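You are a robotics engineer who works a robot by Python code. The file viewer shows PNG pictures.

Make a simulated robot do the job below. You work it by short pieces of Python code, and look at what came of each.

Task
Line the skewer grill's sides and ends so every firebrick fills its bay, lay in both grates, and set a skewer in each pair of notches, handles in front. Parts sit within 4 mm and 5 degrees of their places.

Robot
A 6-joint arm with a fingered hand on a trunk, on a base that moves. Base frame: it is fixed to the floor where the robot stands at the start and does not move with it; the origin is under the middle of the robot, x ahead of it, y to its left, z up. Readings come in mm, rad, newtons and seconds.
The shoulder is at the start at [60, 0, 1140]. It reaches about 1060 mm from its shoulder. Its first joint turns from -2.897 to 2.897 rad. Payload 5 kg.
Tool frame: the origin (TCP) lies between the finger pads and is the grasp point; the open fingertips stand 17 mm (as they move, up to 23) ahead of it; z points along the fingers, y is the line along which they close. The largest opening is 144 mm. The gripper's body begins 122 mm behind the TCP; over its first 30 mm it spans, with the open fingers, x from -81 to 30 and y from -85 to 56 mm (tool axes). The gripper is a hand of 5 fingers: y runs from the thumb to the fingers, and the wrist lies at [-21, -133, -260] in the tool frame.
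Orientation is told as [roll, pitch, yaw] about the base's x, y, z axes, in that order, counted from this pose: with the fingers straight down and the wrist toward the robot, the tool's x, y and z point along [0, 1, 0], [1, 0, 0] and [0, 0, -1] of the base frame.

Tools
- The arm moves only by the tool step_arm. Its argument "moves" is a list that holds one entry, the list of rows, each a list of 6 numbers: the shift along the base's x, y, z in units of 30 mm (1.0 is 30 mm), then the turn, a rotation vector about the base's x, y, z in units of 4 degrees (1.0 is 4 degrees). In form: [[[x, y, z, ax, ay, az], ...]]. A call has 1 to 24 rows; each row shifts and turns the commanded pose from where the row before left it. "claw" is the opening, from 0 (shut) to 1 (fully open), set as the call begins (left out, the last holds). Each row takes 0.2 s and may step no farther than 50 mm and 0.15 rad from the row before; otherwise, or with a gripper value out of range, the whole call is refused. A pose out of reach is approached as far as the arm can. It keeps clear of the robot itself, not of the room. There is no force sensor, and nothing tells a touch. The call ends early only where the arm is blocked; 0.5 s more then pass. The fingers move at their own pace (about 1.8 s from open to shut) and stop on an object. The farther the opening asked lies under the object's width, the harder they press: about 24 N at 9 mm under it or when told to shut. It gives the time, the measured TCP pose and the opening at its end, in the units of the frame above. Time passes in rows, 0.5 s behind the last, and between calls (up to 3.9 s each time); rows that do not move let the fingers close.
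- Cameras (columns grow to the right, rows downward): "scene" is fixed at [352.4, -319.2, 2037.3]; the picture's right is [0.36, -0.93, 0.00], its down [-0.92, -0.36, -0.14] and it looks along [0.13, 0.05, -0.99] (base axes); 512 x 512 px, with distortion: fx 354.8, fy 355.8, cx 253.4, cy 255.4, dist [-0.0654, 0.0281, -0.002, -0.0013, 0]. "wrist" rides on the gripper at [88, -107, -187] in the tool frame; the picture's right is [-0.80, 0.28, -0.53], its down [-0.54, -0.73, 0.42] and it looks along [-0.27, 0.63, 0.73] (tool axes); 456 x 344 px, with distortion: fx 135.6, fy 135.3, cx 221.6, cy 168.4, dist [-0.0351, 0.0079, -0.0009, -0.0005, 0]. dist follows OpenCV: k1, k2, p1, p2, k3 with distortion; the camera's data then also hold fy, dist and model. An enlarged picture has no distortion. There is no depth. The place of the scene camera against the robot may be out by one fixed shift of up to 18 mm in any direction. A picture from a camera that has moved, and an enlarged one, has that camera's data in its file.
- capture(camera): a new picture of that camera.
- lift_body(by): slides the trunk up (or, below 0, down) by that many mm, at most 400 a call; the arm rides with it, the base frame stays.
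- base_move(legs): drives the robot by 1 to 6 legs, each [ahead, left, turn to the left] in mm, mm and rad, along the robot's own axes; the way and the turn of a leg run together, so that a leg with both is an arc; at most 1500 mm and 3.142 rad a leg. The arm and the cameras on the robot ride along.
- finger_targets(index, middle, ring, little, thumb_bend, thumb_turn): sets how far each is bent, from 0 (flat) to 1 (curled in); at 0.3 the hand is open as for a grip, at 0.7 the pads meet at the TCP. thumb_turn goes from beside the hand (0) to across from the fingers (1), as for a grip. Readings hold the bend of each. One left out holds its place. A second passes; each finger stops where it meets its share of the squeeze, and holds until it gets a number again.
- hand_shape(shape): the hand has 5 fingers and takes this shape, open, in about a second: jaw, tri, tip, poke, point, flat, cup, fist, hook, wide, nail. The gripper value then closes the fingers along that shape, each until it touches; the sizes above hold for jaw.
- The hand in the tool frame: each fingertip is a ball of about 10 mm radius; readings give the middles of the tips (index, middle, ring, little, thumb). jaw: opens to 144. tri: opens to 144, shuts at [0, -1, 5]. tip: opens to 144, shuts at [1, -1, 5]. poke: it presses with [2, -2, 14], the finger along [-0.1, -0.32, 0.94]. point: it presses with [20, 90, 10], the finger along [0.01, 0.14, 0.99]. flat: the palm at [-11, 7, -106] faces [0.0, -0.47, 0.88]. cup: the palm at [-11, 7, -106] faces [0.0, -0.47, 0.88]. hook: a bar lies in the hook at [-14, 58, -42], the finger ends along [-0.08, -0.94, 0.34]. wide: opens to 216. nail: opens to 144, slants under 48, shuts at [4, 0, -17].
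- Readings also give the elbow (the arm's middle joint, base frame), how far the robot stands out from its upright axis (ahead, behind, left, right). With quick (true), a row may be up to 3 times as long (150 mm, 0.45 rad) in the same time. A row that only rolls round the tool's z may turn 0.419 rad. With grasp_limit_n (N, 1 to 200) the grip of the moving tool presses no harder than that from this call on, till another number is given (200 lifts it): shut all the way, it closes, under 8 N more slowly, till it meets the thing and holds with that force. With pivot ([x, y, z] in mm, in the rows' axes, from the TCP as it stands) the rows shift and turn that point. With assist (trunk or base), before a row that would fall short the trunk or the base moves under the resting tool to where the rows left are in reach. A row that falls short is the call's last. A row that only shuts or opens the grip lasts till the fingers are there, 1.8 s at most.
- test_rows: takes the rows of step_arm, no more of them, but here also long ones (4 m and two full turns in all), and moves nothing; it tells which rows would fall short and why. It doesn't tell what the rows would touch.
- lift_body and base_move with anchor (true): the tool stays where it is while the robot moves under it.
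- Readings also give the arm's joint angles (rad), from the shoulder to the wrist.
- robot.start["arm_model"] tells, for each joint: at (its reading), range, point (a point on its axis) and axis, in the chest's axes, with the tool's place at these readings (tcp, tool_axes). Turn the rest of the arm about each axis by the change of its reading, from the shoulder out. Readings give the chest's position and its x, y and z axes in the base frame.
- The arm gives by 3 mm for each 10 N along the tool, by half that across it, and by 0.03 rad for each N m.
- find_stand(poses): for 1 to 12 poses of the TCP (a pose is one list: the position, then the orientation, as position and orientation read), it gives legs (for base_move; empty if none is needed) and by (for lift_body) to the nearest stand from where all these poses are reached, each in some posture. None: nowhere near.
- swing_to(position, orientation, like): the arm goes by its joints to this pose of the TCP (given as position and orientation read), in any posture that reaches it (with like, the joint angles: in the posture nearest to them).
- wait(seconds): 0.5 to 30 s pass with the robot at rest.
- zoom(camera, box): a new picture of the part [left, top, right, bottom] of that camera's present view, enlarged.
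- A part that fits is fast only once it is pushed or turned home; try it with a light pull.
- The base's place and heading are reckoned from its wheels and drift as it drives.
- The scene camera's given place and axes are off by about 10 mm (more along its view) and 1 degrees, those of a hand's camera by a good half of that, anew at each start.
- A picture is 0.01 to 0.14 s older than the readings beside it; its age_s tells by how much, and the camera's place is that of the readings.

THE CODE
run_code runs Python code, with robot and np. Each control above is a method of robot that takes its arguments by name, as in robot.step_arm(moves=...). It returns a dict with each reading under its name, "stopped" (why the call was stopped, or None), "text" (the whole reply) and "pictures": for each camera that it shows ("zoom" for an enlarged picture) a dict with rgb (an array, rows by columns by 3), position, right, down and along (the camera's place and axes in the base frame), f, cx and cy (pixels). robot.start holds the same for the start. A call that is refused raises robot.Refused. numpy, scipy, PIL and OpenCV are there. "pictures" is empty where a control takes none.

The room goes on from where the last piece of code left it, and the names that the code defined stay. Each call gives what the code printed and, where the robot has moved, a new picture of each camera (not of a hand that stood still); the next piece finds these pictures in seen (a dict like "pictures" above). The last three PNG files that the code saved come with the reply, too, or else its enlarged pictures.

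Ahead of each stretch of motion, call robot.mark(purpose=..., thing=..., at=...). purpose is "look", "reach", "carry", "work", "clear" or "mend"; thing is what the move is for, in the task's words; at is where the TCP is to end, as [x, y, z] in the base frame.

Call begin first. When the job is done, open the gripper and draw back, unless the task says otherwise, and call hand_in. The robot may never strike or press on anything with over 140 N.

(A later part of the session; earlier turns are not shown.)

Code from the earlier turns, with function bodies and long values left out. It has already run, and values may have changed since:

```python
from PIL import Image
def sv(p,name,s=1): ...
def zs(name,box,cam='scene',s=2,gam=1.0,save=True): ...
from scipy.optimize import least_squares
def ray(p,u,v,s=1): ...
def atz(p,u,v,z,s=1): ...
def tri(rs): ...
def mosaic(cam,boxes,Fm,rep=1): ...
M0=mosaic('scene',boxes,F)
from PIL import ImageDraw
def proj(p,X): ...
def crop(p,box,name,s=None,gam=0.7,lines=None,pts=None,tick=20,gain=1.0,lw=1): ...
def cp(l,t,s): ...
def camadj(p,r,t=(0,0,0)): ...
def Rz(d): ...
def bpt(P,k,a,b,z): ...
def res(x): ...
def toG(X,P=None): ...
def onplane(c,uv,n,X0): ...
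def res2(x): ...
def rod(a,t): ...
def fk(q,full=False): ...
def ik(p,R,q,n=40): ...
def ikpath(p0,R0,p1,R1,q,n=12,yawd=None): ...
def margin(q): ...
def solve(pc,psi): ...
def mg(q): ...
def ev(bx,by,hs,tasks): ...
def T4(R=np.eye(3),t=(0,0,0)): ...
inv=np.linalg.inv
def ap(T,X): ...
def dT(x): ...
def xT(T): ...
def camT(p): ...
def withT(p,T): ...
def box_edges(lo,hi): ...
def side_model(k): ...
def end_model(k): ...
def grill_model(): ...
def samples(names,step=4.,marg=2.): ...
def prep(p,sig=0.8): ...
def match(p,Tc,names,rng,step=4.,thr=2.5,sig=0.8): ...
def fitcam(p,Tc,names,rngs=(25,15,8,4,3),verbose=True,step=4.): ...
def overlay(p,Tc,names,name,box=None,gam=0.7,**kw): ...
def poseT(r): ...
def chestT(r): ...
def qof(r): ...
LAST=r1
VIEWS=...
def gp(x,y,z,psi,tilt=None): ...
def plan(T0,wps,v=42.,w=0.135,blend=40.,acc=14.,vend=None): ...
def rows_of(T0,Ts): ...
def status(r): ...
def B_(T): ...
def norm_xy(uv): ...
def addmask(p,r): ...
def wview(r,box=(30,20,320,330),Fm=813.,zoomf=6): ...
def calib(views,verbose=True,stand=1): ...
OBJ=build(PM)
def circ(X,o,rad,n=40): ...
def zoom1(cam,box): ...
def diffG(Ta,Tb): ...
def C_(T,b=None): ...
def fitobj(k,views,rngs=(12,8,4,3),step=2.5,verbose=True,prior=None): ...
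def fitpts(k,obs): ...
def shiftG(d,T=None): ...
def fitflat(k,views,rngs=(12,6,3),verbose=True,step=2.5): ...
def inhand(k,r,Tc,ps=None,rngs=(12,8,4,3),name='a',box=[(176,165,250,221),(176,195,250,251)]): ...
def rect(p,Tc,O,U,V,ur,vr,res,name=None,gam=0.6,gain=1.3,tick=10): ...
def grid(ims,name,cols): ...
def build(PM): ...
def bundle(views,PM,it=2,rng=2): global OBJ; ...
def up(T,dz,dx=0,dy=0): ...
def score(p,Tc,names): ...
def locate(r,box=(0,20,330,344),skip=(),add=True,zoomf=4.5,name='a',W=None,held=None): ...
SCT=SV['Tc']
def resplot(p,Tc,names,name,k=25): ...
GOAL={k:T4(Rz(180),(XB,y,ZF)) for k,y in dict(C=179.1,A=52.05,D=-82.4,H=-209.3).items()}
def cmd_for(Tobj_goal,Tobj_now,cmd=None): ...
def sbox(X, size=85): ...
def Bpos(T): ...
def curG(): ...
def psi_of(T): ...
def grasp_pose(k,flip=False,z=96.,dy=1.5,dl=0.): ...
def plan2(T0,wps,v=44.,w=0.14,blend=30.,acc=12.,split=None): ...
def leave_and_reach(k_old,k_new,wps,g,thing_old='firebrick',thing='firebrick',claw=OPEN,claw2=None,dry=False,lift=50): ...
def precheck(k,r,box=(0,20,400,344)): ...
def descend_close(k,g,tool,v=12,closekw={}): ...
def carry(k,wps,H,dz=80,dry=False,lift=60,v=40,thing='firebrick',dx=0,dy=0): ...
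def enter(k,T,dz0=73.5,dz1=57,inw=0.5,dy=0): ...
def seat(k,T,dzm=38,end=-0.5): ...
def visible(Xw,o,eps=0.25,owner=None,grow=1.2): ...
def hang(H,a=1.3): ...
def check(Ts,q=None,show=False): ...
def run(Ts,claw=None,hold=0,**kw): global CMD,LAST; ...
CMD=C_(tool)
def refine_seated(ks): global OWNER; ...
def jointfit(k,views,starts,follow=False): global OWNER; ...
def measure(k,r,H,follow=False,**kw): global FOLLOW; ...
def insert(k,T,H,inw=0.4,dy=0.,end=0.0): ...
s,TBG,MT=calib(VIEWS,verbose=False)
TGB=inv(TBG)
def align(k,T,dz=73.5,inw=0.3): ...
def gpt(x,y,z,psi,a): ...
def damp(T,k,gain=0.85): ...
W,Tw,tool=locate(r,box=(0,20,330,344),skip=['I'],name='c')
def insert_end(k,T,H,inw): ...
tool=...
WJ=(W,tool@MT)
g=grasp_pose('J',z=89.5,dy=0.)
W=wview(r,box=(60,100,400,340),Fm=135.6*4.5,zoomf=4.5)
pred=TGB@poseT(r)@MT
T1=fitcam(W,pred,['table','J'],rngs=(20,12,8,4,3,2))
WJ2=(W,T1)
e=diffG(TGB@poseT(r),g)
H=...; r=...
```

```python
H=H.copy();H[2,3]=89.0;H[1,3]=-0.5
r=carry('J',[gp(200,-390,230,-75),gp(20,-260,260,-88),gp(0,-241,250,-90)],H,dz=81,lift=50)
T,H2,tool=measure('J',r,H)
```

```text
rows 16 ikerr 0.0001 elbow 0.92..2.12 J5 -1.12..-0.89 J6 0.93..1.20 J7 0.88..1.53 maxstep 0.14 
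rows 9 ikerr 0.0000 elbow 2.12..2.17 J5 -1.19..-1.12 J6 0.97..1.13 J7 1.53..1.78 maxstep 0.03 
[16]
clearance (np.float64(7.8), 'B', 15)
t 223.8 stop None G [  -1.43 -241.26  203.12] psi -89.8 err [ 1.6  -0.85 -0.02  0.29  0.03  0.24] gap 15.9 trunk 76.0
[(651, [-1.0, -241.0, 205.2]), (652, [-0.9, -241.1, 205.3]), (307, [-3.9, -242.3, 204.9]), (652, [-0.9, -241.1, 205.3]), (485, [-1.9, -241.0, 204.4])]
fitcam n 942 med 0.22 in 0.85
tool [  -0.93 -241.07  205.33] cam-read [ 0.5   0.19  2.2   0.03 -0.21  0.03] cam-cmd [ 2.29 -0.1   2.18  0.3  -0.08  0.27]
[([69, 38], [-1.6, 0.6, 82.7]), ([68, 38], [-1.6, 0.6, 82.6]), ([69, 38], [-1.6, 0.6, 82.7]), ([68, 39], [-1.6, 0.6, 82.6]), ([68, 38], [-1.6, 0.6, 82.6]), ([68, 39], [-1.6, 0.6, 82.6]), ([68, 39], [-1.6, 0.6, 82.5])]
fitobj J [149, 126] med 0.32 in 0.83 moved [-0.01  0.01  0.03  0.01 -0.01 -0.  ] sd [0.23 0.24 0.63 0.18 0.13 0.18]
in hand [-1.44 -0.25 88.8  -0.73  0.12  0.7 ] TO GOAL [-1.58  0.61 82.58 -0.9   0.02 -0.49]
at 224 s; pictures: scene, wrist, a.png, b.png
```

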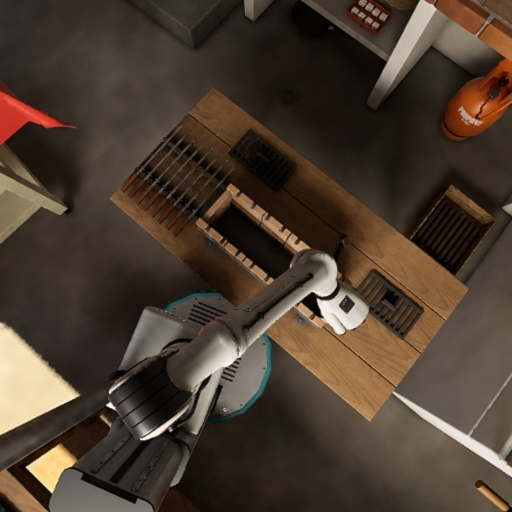

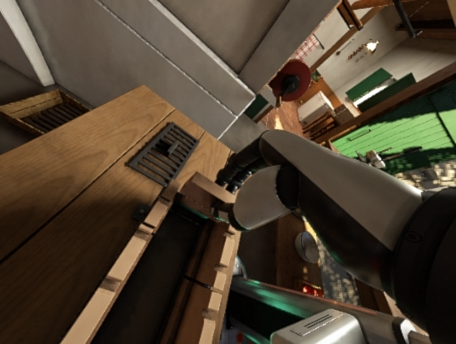

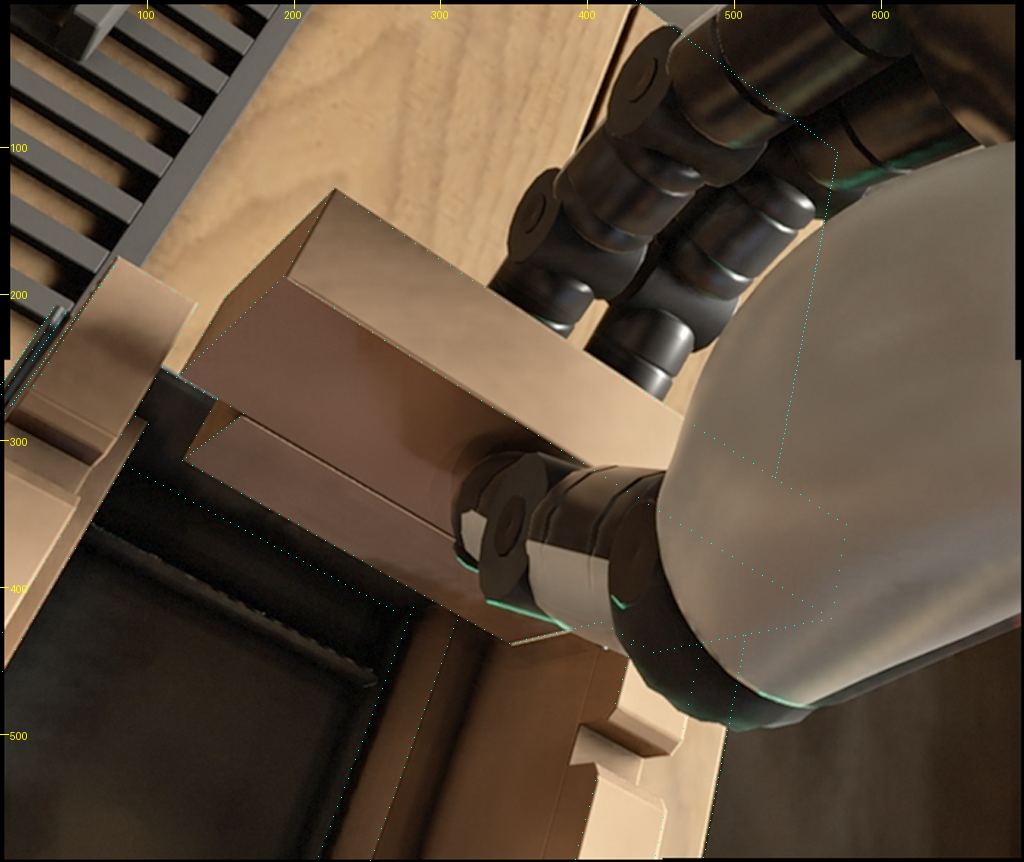

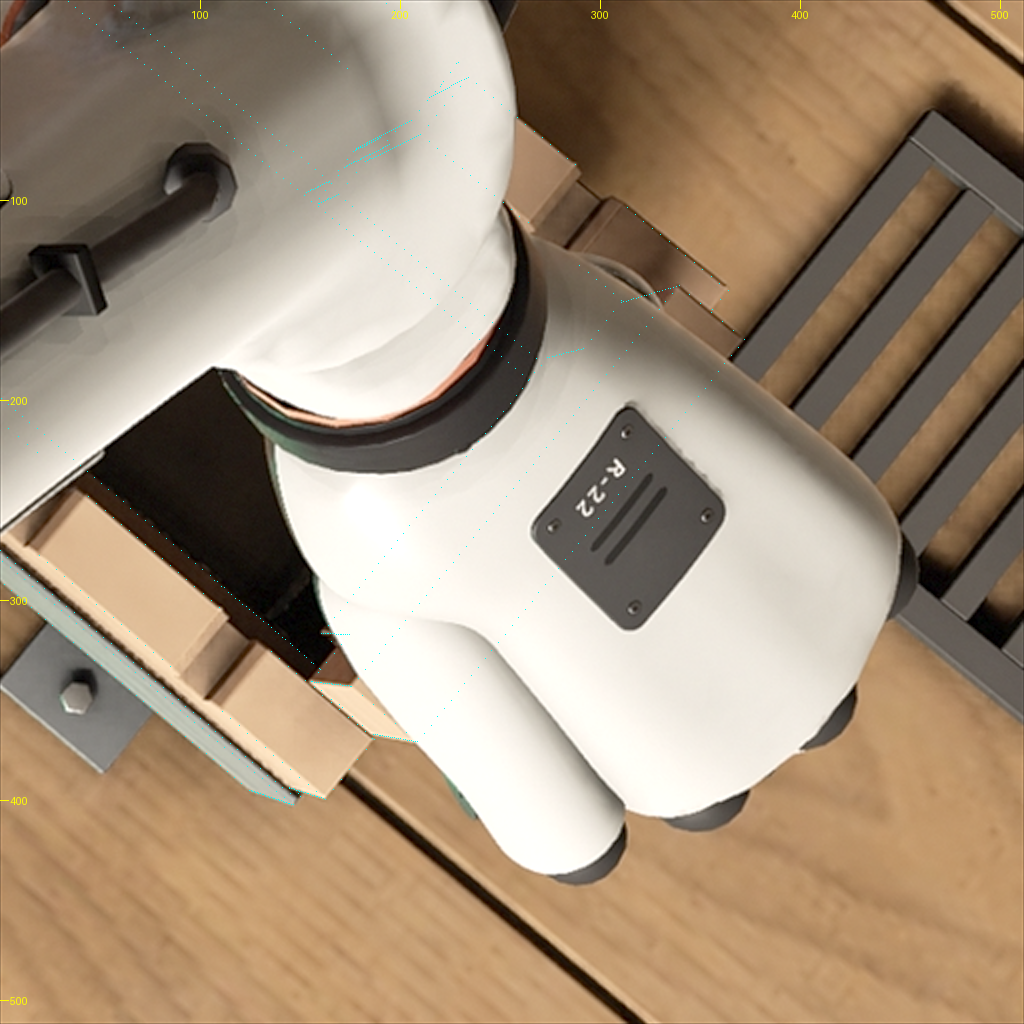

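```python
H=H2
r=run(plan(CMD,[cmd_for(up(GOAL['J'],75.5,0,0.4),damp(T,'J'))],v=5,acc=3))
T,H2,tool=measure('J',r,H,follow=True)
print(xT(inv(H)@H2))
for k in 'HB': print(k,diffG(OBJ[k]['T'],GOAL[k]))
```

```text
t 225.5 stop None G [   1.42 -242.19  196.72] psi -89.3 err [ 3.22 -0.81  0.67  0.1  -0.06  0.26] gap 15.9 trunk 76.0
[(582, [1.1, -242.8, 196.5]), (595, [1.2, -242.8, 196.9]), (289, [-2.6, -244.2, 195.6]), (596, [1.2, -242.8, 196.9]), (594, [1.2, -242.8, 196.8])]
fitcam n 926 med 0.37 in 0.83
tool [   1.16 -242.82  196.83] cam-read [-0.26 -0.63  0.11  0.05 -0.02  0.02] cam-cmd [ 3.05 -0.37  0.77  0.16 -0.04  0.29]
[([68, 41], [0.5, -0.0, 74.1]), ([68, 41], [0.5, -0.0, 74.1]), ([68, 41], [0.5, -0.0, 74.1]), ([68, 41], [0.5, -0.0, 74.1]), ([68, 41], [0.5, -0.0, 74.1]), ([68, 41], [0.5, -0.0, 74.1]), ([68, 41], [0.5, -0.0, 74.1])]
fitobj J [150, 137] med 0.35 in 0.88 moved [-0.02  0.01  0.07  0.    0.    0.01] sd [0.24 0.25 0.63 0.18 0.14 0.18]
in hand [-1.43 -0.23 88.74 -0.72  0.12  0.64] TO GOAL [ 0.46 -0.01 74.15 -0.14  0.04  0.07]
[0.03 0.01 0.06 0.   0.   0.06]
H [-1.5   0.34  0.    0.    0.   -0.28]
B [-0.05 -0.73  0.    0.    0.   -0.55]
at 226 s; pictures: scene, wrist, a.png, b.png
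```

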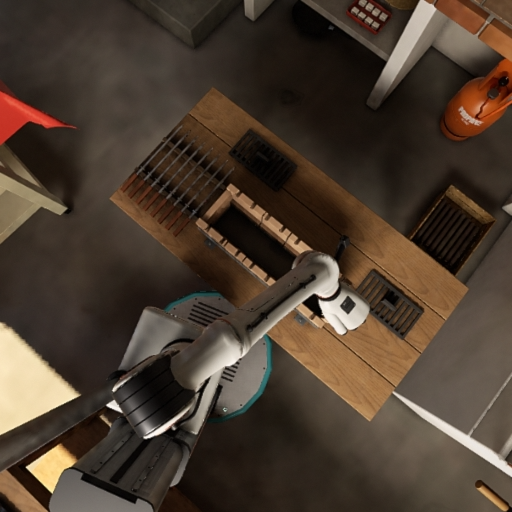

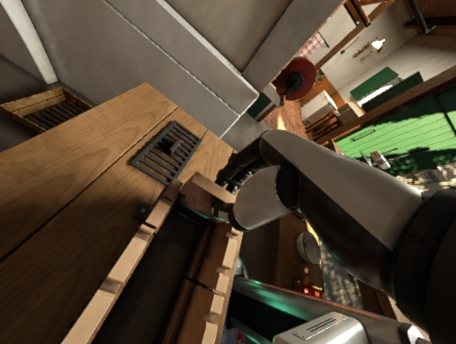

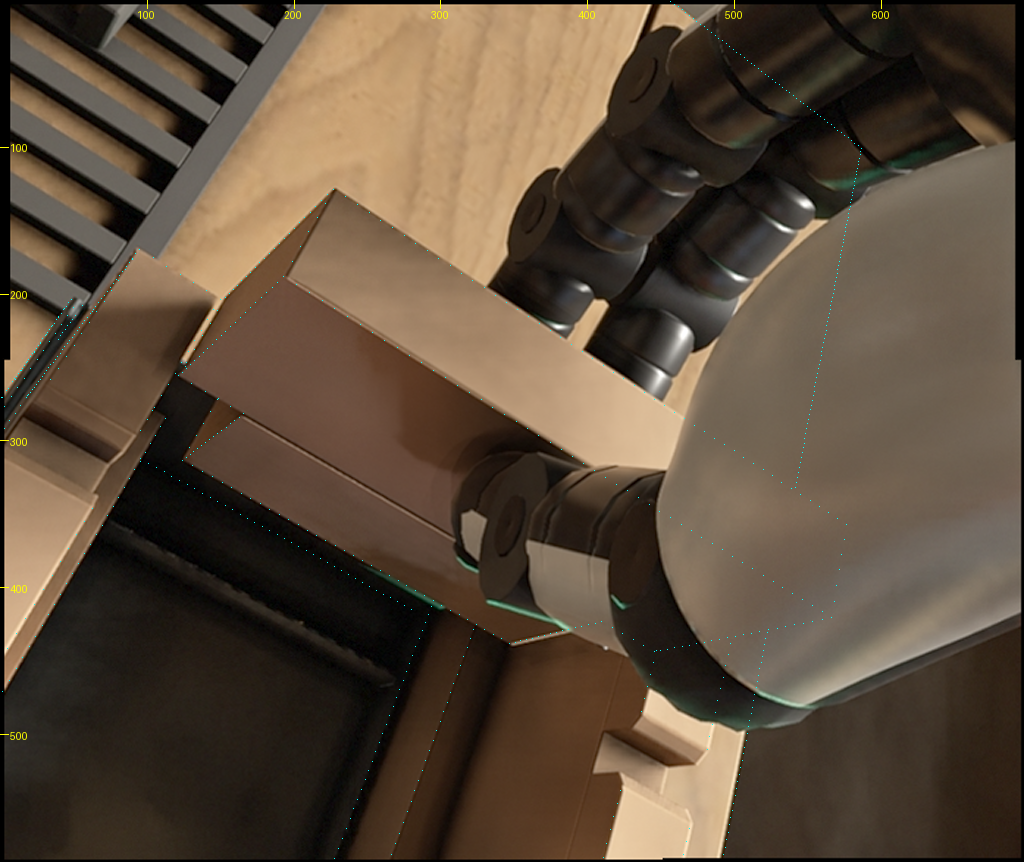

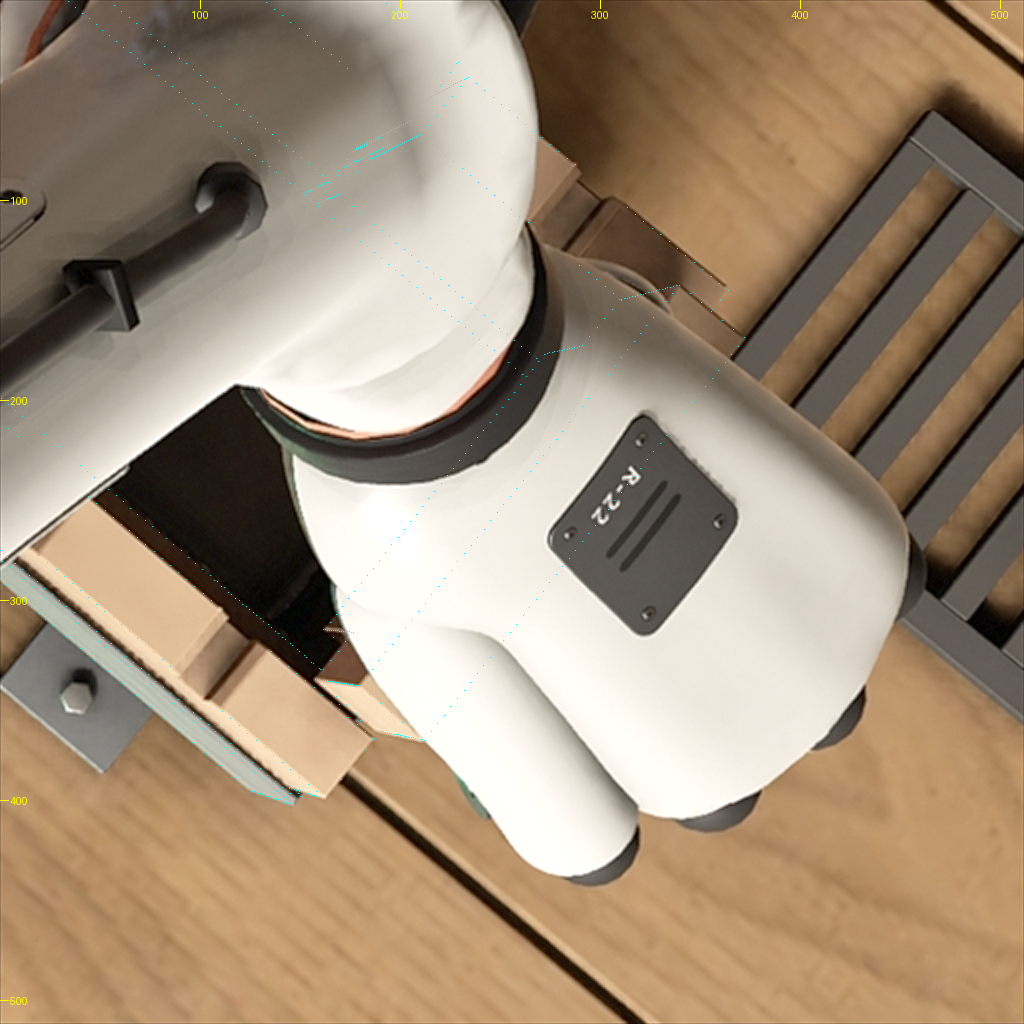

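```python
H=H2
r,T,H2,tool,ok=insert_end('J',T,H,0.4)
print(ok,xT(inv(H)@H2))
```

```text
t 226.6 stop None G [   0.67 -240.96  184.32] psi -89.4 err [ 3.34  0.24 -0.58  0.3  -0.26  0.27] gap 15.9 trunk 76.0
[(567, [-0.1, -242.7, 184.5]), (567, [-0.1, -242.7, 184.5]), (283, [-2.9, -244.9, 184.0]), (567, [-0.1, -242.7, 184.5]), (441, [-1.3, -241.9, 182.3])]
fitcam n 851 med 0.25 in 0.84
tool [  -0.07 -242.71  184.52] cam-read [-0.73 -1.75  0.2   0.02 -0.11  0.09] cam-cmd [ 2.35 -0.45 -0.38  0.4  -0.26  0.37]
[([70, 35], [-0.3, 0.7, 61.6]), ([70, 35], [-0.3, 0.7, 61.6]), ([70, 35], [-0.3, 0.7, 61.6]), ([70, 35], [-0.3, 0.7, 61.6]), ([70, 35], [-0.3, 0.7, 61.6]), ([70, 35], [-0.3, 0.7, 61.6]), ([70, 35], [-0.3, 0.7, 61.6])]
fitobj J [146, 119] med 0.24 in 0.81 moved [-0.01  0.01  0.03  0.    0.    0.01] sd [0.23 0.22 0.59 0.15 0.12 0.17]
in hand [-1.38 -0.26 88.93 -0.69  0.17  0.73] TO GOAL [-0.31  0.73 61.66  0.27 -0.26 -0.  ]
t 228.8 stop None G [  -0.56 -243.12  122.12] psi -89.3 err [ 0.91 -1.02 -0.43  0.37 -0.2   0.33] gap 15.9 trunk 76.0
[(500, [0.5, -242.7, 123.4]), (502, [0.5, -242.7, 123.4]), (258, [-2.7, -244.1, 122.3]), (501, [0.5, -242.7, 123.4]), (348, [-0.3, -243.3, 121.9])]
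fitcam n 757 med 0.36 in 0.85
tool [   0.48 -242.67  123.43] cam-read [ 1.04  0.45  1.31 -0.11 -0.12 -0.01] cam-cmd [ 2.23 -0.22  0.87  0.31 -0.19  0.32]
[([41, 16], [-0.4, -1.0, 2.4]), ([39, 14], [-1.0, -1.5, 0.9]), ([40, 11], [-1.3, -0.5, 3.6]), ([33, 15], [0.8, 1.2, 1.4]), ([39, 14], [-0.9, -1.4, 1.2]), ([14, 23], [1.0, 3.9, 0.9]), ([30, 14], [-1.1, -1.6, 0.7])]
fitobj J [76, 65] med 0.17 in 0.76 moved [-0.05  0.03  0.11  0.04 -0.03 -0.02] sd [0.23 0.49 0.64 0.51 0.17 0.31]
in hand [-1.45  0.85 87.   -1.93  0.46  0.58] TO GOAL [-0.33 -0.92  2.48 -1.33 -0.24  0.1 ]
True [ 1.1  -0.01  1.73  0.35 -1.21  0.06]
at 229 s; pictures: scene, wrist, a.png, b.png
```

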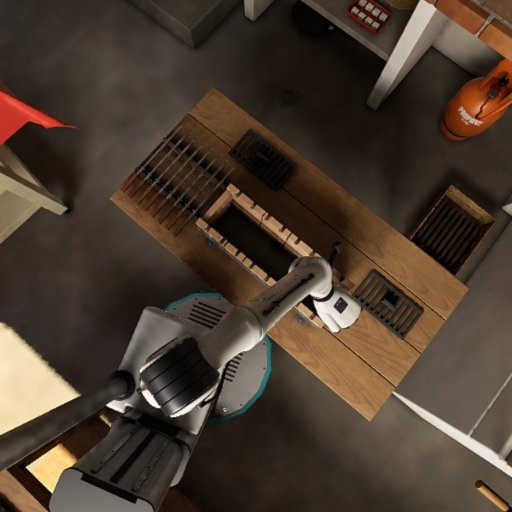

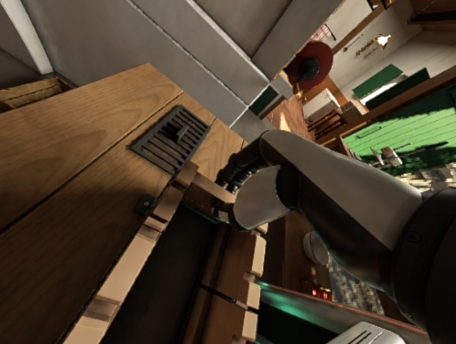

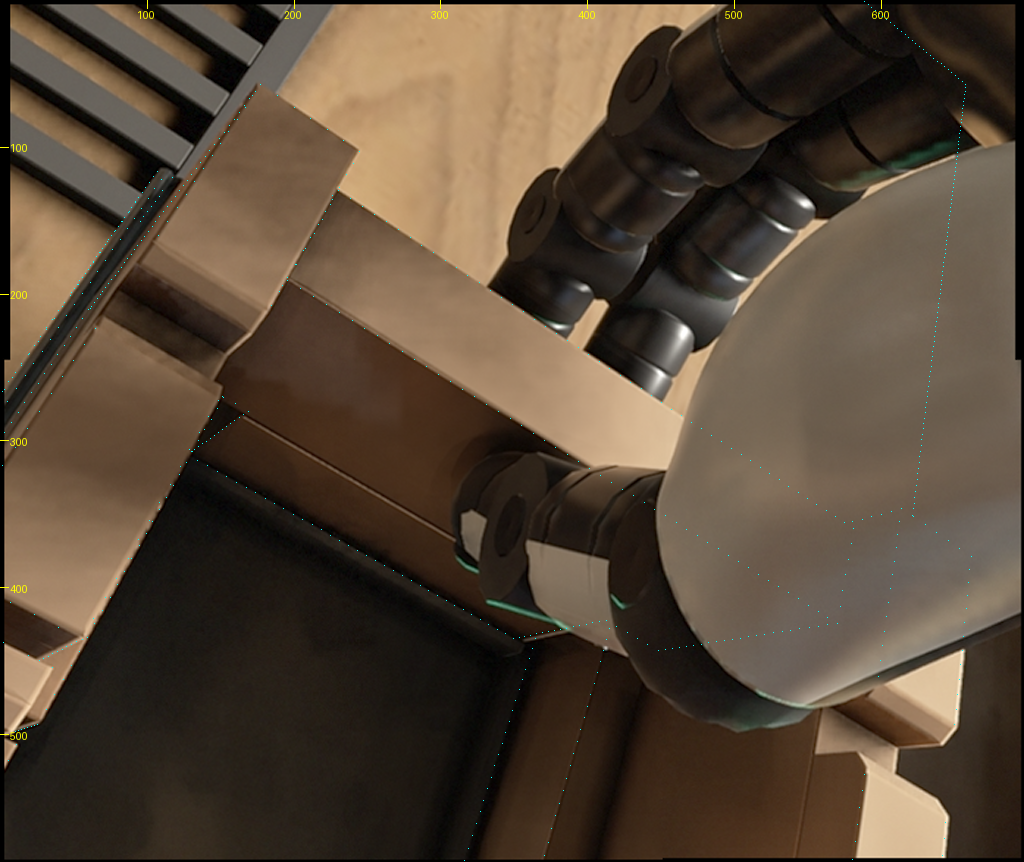

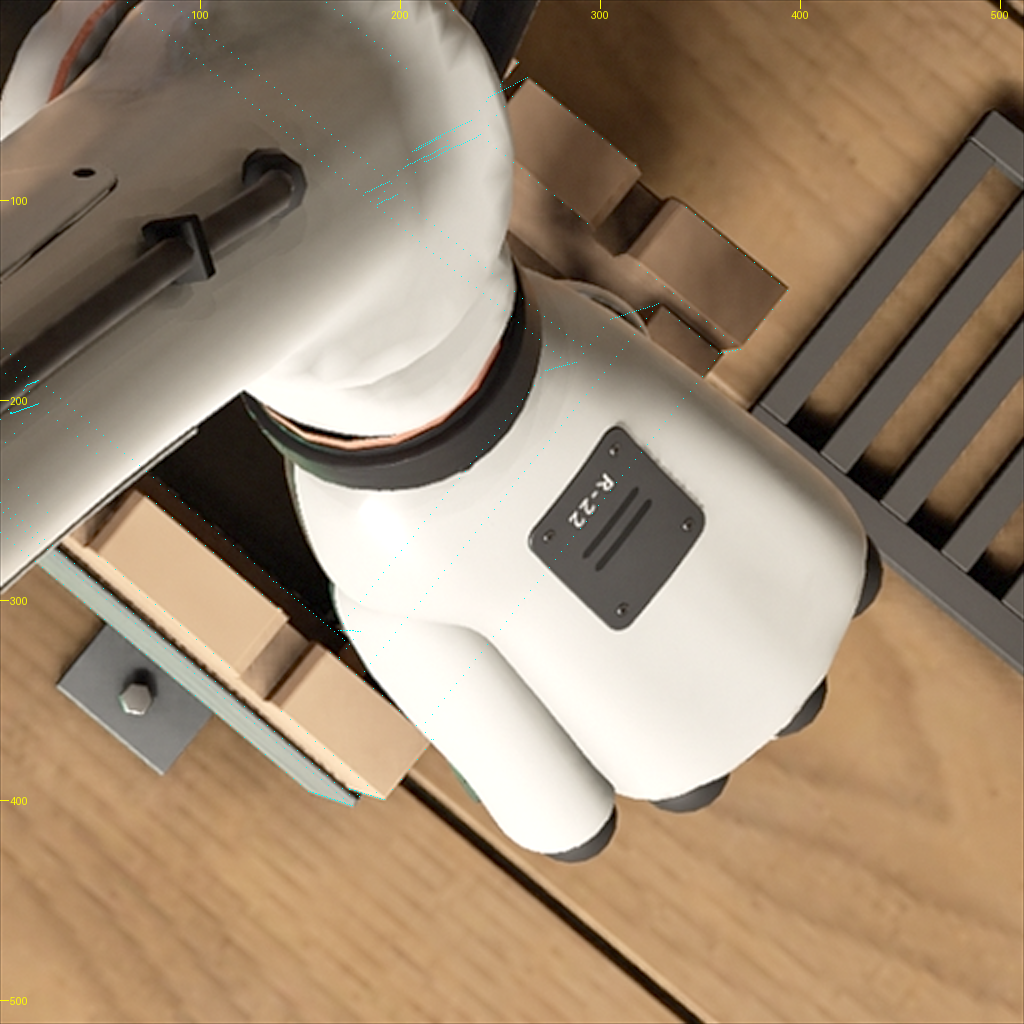

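```python
OBJ['J']['T']=GOAL['J'].copy()
WS=(wview(LAST,box=(110,80,260,200),Fm=813.,zoomf=6),Tw.copy())
ims=[]
for p,Tc in [(M0,SCT),WJ,WJ2,WS]:
    im,_,_,_=rect(p,Tc,(0,0,6),(1,0,0),(0,1,0),(45,200),(-510,-260),0.33,gam=0.5,gain=1.5,tick=20);ims.append(im)
o=Image.new('RGB',(sum(i.width for i in ims[:2]),ims[0].height));o.paste(ims[0],(0,0));o.paste(ims[1],(ims[0].width,0));o.save('a.png')
o=Image.new('RGB',(sum(i.width for i in ims[:2]),ims[0].height));o.paste(ims[2],(0,0));o.paste(ims[3],(ims[0].width,0));o.save('b.png')
crop(WJ2[0],(500,560,1020,1130),'c',gain=1.4,tick=50)
```

```text
at 229 s; pictures: a.png, b.png, c.png
```

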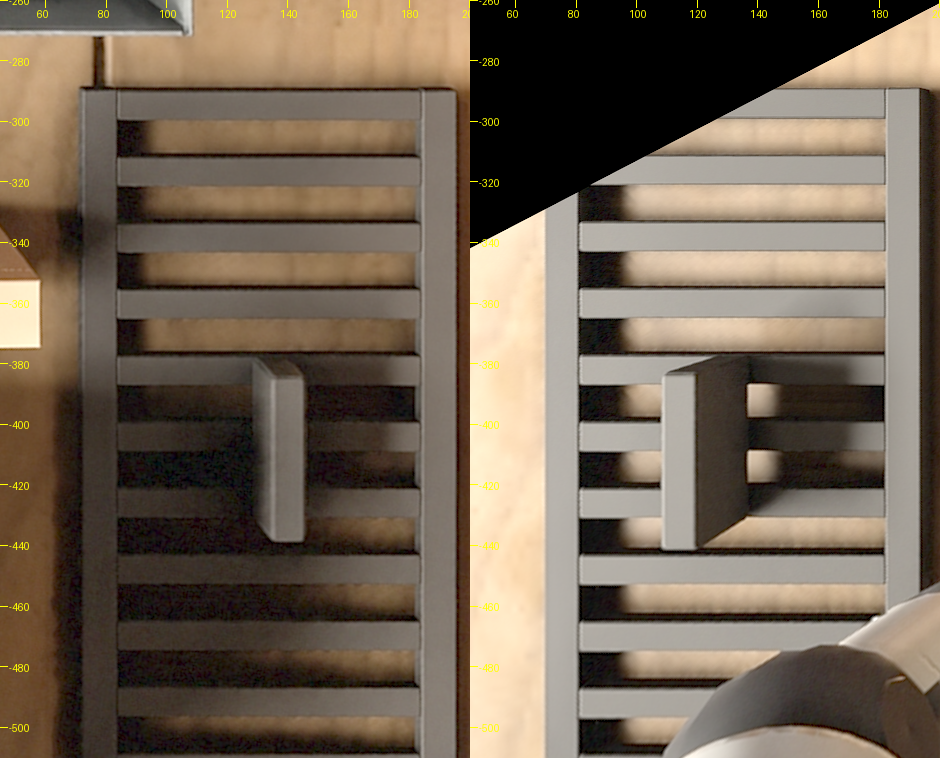

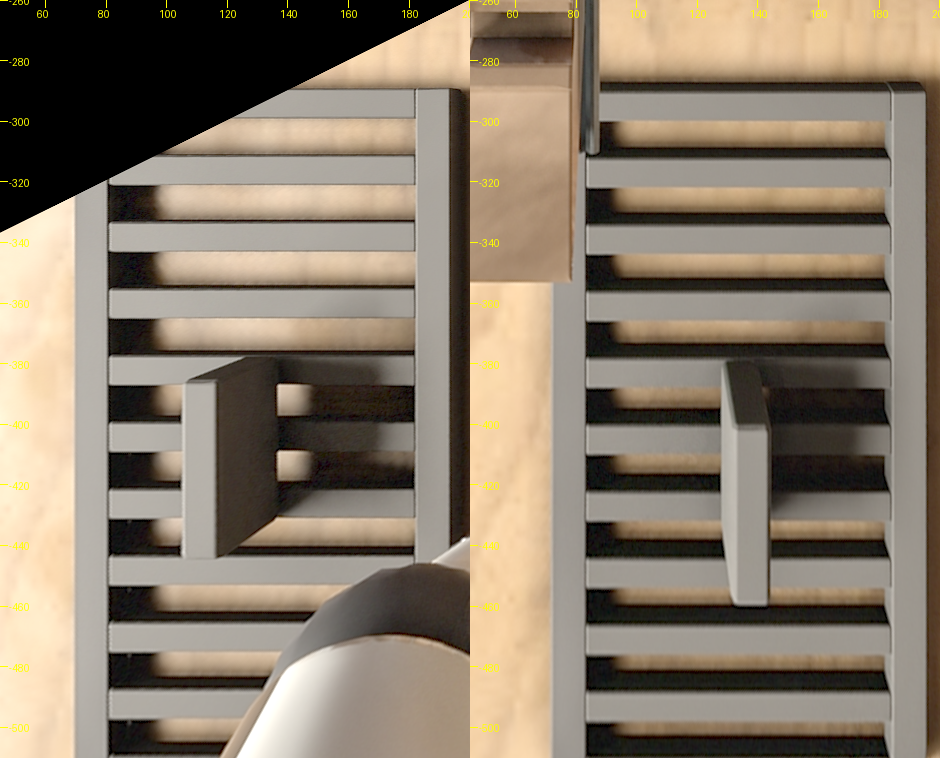

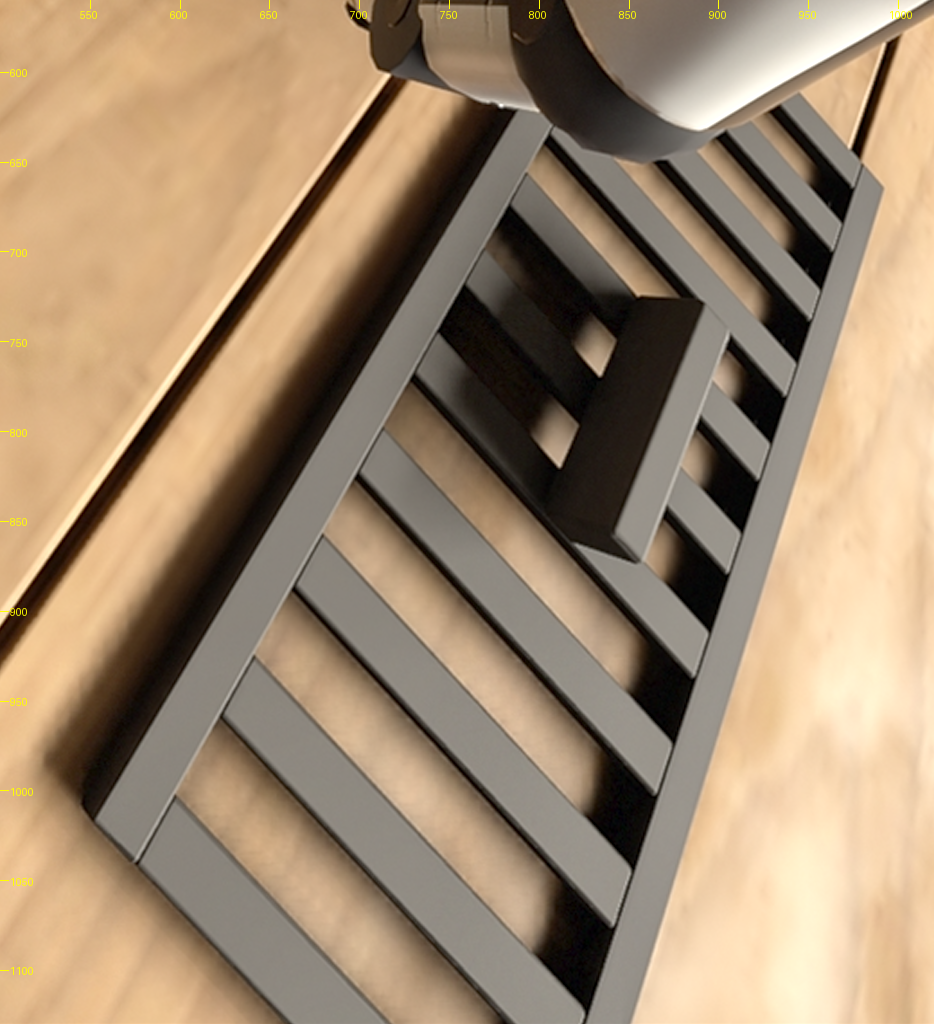

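```python
def boxE(lo,hi,bottom=True,vert=True):
    (x0,y0,z0),(x1,y1,z1)=lo,hi;E=[]
    for z in ([z0,z1] if bottom else [z1]):
        E+=[((x0,y0,z),(x1,y0,z)),((x0,y1,z),(x1,y1,z)),((x0,y0,z),(x0,y1,z)),((x1,y0,z),(x1,y1,z))]
    if vert: E+=[((x,y,z0),(x,y,z1)) for x in(x0,x1) for y in(y0,y1)]
    return E
def grate_model(P):
    Wd,L,t,rw,bw,hl,ht,hz=P;E=[];B=[]
    E+=boxE((-Wd,-L,0),(Wd,L,t),bottom=False)
    ys=np.linspace(-L+bw/2,L-bw/2,11);xi=Wd-rw
    for i in range(10):
        a,b=ys[i]+bw/2,ys[i+1]-bw/2
        E+=boxE((-xi,a,0),(xi,b,t),bottom=False,vert=False)
    for y in ys: B.append(((-xi,y-bw/2,0),(xi,y+bw/2,t)))
    B+=[((-Wd,-L,0),(-xi,L,t)),((xi,-L,0),(Wd,L,t)),((-ht,-hl,t),(ht,hl,hz))]
    E+=boxE((-ht,-hl,t),(ht,hl,hz),bottom=False)
    return E,B
GP=np.array([62,115,8,11.5,10,26.5,5,33.])
def setgrate(k,P,T):
    E,B=grate_model(P);OBJ[k]=dict(E=E,B=B,T=T)
def fitparam(k,model,P,views,rngs=(8,5,3,2),free=None,flat=True,step=2.5):
    P=np.array(P,float);free=list(range(len(P))) if free is None else free
    for rng in rngs:
        OBJ[k]['E'],OBJ[k]['B']=model(P);T=OBJ[k]['T'];E0=np.array(OBJ[k]['E'],float)
        ms=[match(p,Tc,[k],rng,step=step) for p,Tc in views];dat=[]
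        for m in ms:
            j=np.array([i[1] for i in m['I']],int);s=np.linalg.norm(m['Xl']-E0[j,0],axis=1)/np.linalg.norm(E0[j,1]-E0[j,0],axis=1) if len(j) else None;dat.append((j,s))
        npz=3 if flat else 6
        def un(x):
            Q=P.copy();Q[free]+=x[npz:];return Q,T@(T4(Rz(x[2]),(x[0],x[1],0)) if flat else dT(x[:6]))
        def f(x):
            Q,TT=un(x);E=np.array(model(Q)[0],float);o=[]
            for (p,Tc),m,(j,s) in zip(views,ms,dat):
                if len(j): o.append(((proj(withT({a:p[a] for a in('f','cx','cy')},Tc),ap(TT,E[j,0]+(E[j,1]-E[j,0])*s[:,None]))-m['uv'])*m['n']).sum(1))
            return np.concatenate(o+[x/10])
        so=least_squares(f,np.zeros(npz+len(free)),loss='cauchy',f_scale=max(0.5,rng/6));P,OBJ[k]['T']=un(so.x)
    OBJ[k]['E'],OBJ[k]['B']=model(P)
    print(k,'n',[len(m['Xl']) for m in ms],'med',np.median(np.abs(so.fun)).round(2),'in',(np.abs(so.fun)<1).mean().round(2),'P',P,'T',xT(OBJ[k]['T']))
    return P
setgrate('GR',GP,T4(Rz(0),(132.5,-403.5,0)))
OBJ['J']['T']=T4(np.eye(3),(0,0,-500))
for k in 'ABCDEFGHI': pass
GP=fitparam('GR',grate_model,GP,[(M0,SCT),WJ,WJ2,WS])
OBJ['J']['T']=GOAL['J'].copy()
overlay(WJ2[0],WJ2[1],['GR'],'a',box=(500,560,1020,1130),gain=1.4)
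overlay(WS[0],WS[1],['GR'],'b',gain=1.4)
u=proj(withT(M0,SCT),[132,-403,10])[0];overlay(M0,SCT,['GR'],'c',box=(u[0]-260,u[1]-260,u[0]+260,u[1]+260),gain=1.5)
```

```text
GR n [1004, 767, 749, 1036] med 0.24 in 0.9 P [ 61.58 113.9    7.96  11.47   9.41  26.68   4.79  34.79] T [ 132.99 -403.49    0.      0.      0.      0.04]
at 229 s; pictures: a.png, b.png, c.png
```

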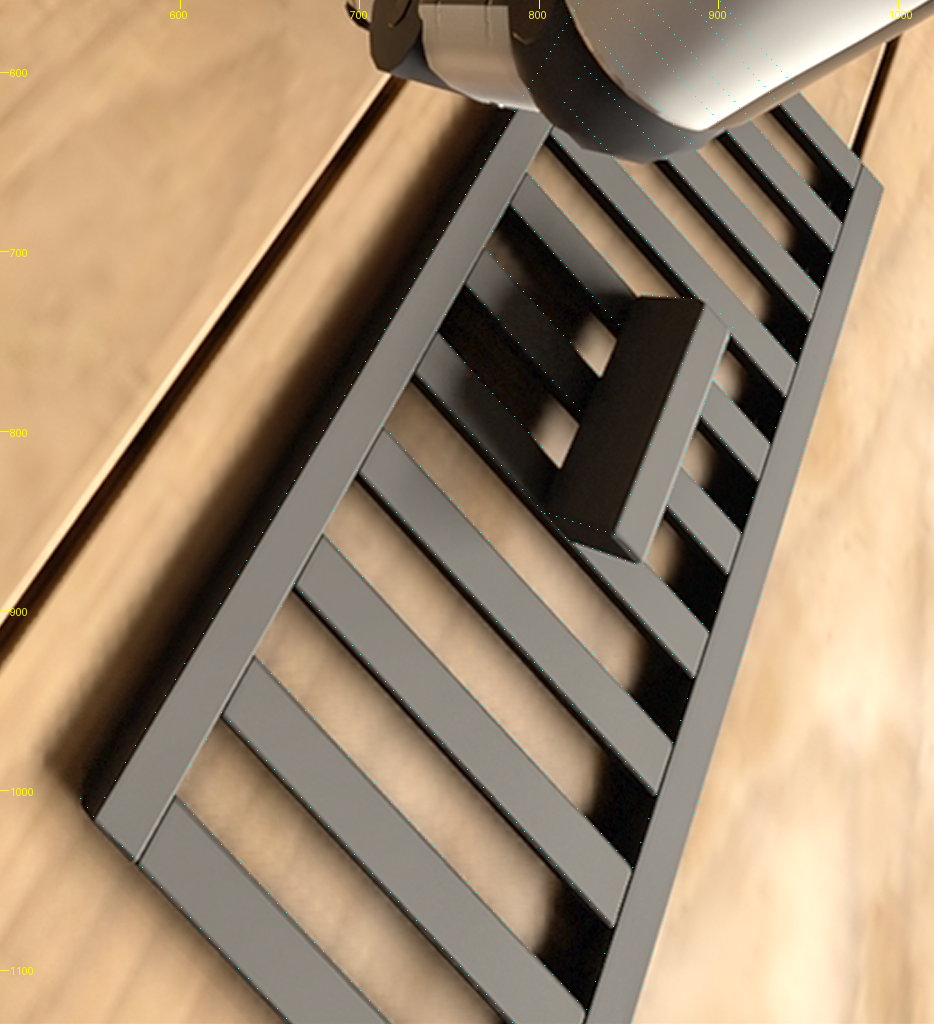

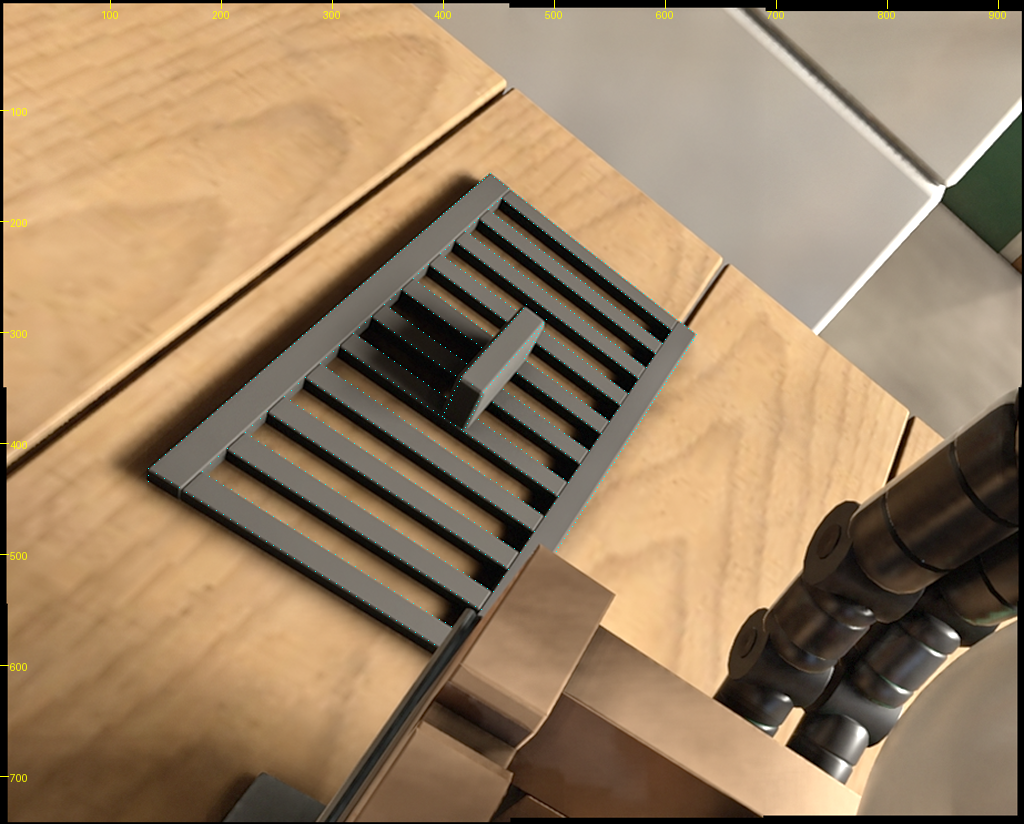

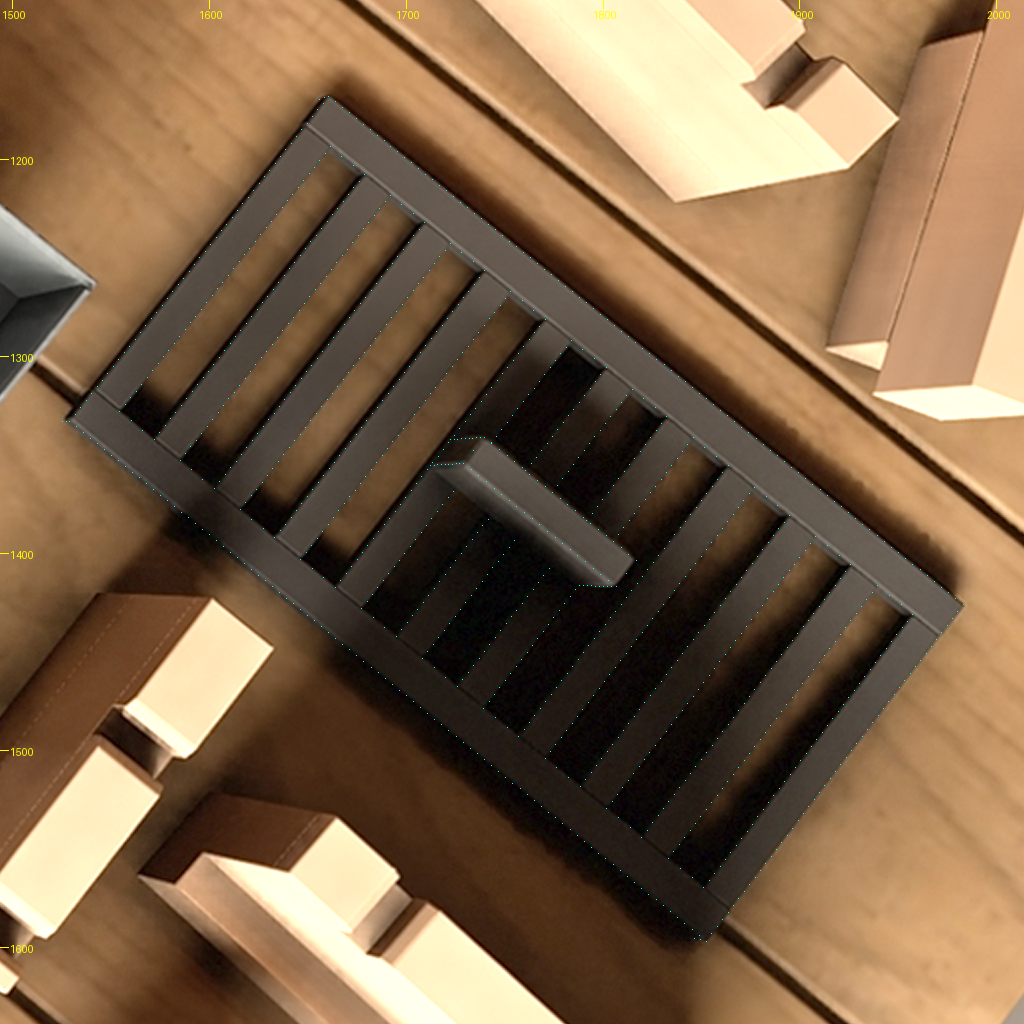

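```python
WH=wview(LAST,box=(190,110,330,260),Fm=813.,zoomf=6)
a,_,_,_=rect(WH,MT,(0,0,0),(0,1,0),(0,0,-1),(-100,80),(-20,130),0.18,name=None,gam=0.6,gain=1.2)
d=ImageDraw.Draw(a)
for y in range(-100,81,10): d.line([((y+100)/0.18,20),((y+100)/0.18,a.height)],fill=(0,255,255) if y%50==0 else (0,110,110))
for z in range(-20,131,10): d.line([(25,(130-z)/0.18),(a.width,(130-z)/0.18)],fill=(0,255,255) if z%50==0 else (0,110,110))
a.save('a.png')
a,_,_,_=rect(WH,MT,(12,0,0),(0,1,0),(0,0,-1),(-100,80),(-20,130),0.18,name=None,gam=0.6,gain=1.2)
d=ImageDraw.Draw(a)
for y in range(-100,81,10): d.line([((y+100)/0.18,20),((y+100)/0.18,a.height)],fill=(0,255,255) if y%50==0 else (0,110,110))
for z in range(-20,131,10): d.line([(25,(130-z)/0.18),(a.width,(130-z)/0.18)],fill=(0,255,255) if z%50==0 else (0,110,110))
a.save('b.png')
print(LAST['fingertips'],xT(MT))
for k in 'CADHEGFB':
    T=OBJ[k]['T'];b=OBJ[k]['B'];print(k,diffG(T,GOAL[k])[[0,1,5]],[ (np.array(lo).round(1).tolist(),np.array(hi).round(1).tolist()) for lo,hi in b][:2],xT(T))
```

```text
[[12.8, 16.1, 5.4], [-13.1, 15.8, 5.2], [-35.5, -6.5, -93.3], [-51.9, -7.2, -100.3], [1.5, -18.9, 3.6]] [  88.43 -109.94 -188.59  -35.05   46.09  142.09]
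C [-0.62 -1.18  0.03] [([-9.8, -72.5, 0.0], [9.8, 72.5, 113.8]), ([-9.8, -72.5, 0.0], [21.8, 72.5, 38.9])] [  73.73  177.92   33.95   -0.     -0.   -179.97]
A [-0.16  0.04 -0.13] [([-9.8, -49.8, 0.0], [9.8, 49.8, 113.8]), ([-9.8, -49.8, 0.0], [21.8, 49.8, 38.9])] [ 74.19  52.09  33.95   0.     0.   179.87]
D [0.03 0.29 0.09] [([-9.8, -80.0, 0.0], [9.8, 80.0, 113.8]), ([-9.8, -80.0, 0.0], [21.8, 80.0, 38.9])] [  74.38  -82.11   33.95   -0.     -0.   -179.91]
H [-1.5   0.34 -0.28] [([-9.8, -42.6, 0.0], [9.8, 42.6, 113.8]), ([-9.8, -42.6, 0.0], [21.8, 42.6, 38.9])] [  72.85 -208.96   33.95    0.      0.    179.72]
E [0.65 0.34 0.3 ] [([-9.8, -57.6, 0.0], [9.8, 57.6, 113.8]), ([-9.8, -57.6, 0.0], [21.8, 57.6, 38.9])] [-73.7  194.54  33.95   0.     0.     0.3 ]
G [ 0.06 -0.58  1.51] [([-9.8, -35.0, 0.0], [9.8, 35.0, 113.8]), ([-9.8, -35.0, 0.0], [21.8, 35.0, 38.9])] [-74.29  96.57  33.95   0.     0.     1.51]
F [ 0.13 -0.34  0.63] [([-9.8, -87.6, 0.0], [9.8, 87.6, 113.8]), ([-9.8, -87.6, 0.0], [21.8, 87.6, 38.9])] [-74.22 -30.19  33.95   0.     0.     0.63]
B [-0.05 -0.73 -0.55] [([-9.8, -65.0, 0.0], [9.8, 65.0, 113.8]), ([-9.8, -65.0, 0.0], [21.8, 65.0, 38.9])] [ -74.4  -187.53   33.95    0.      0.     -0.55]
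at 229 s; pictures: a.png, b.png
```

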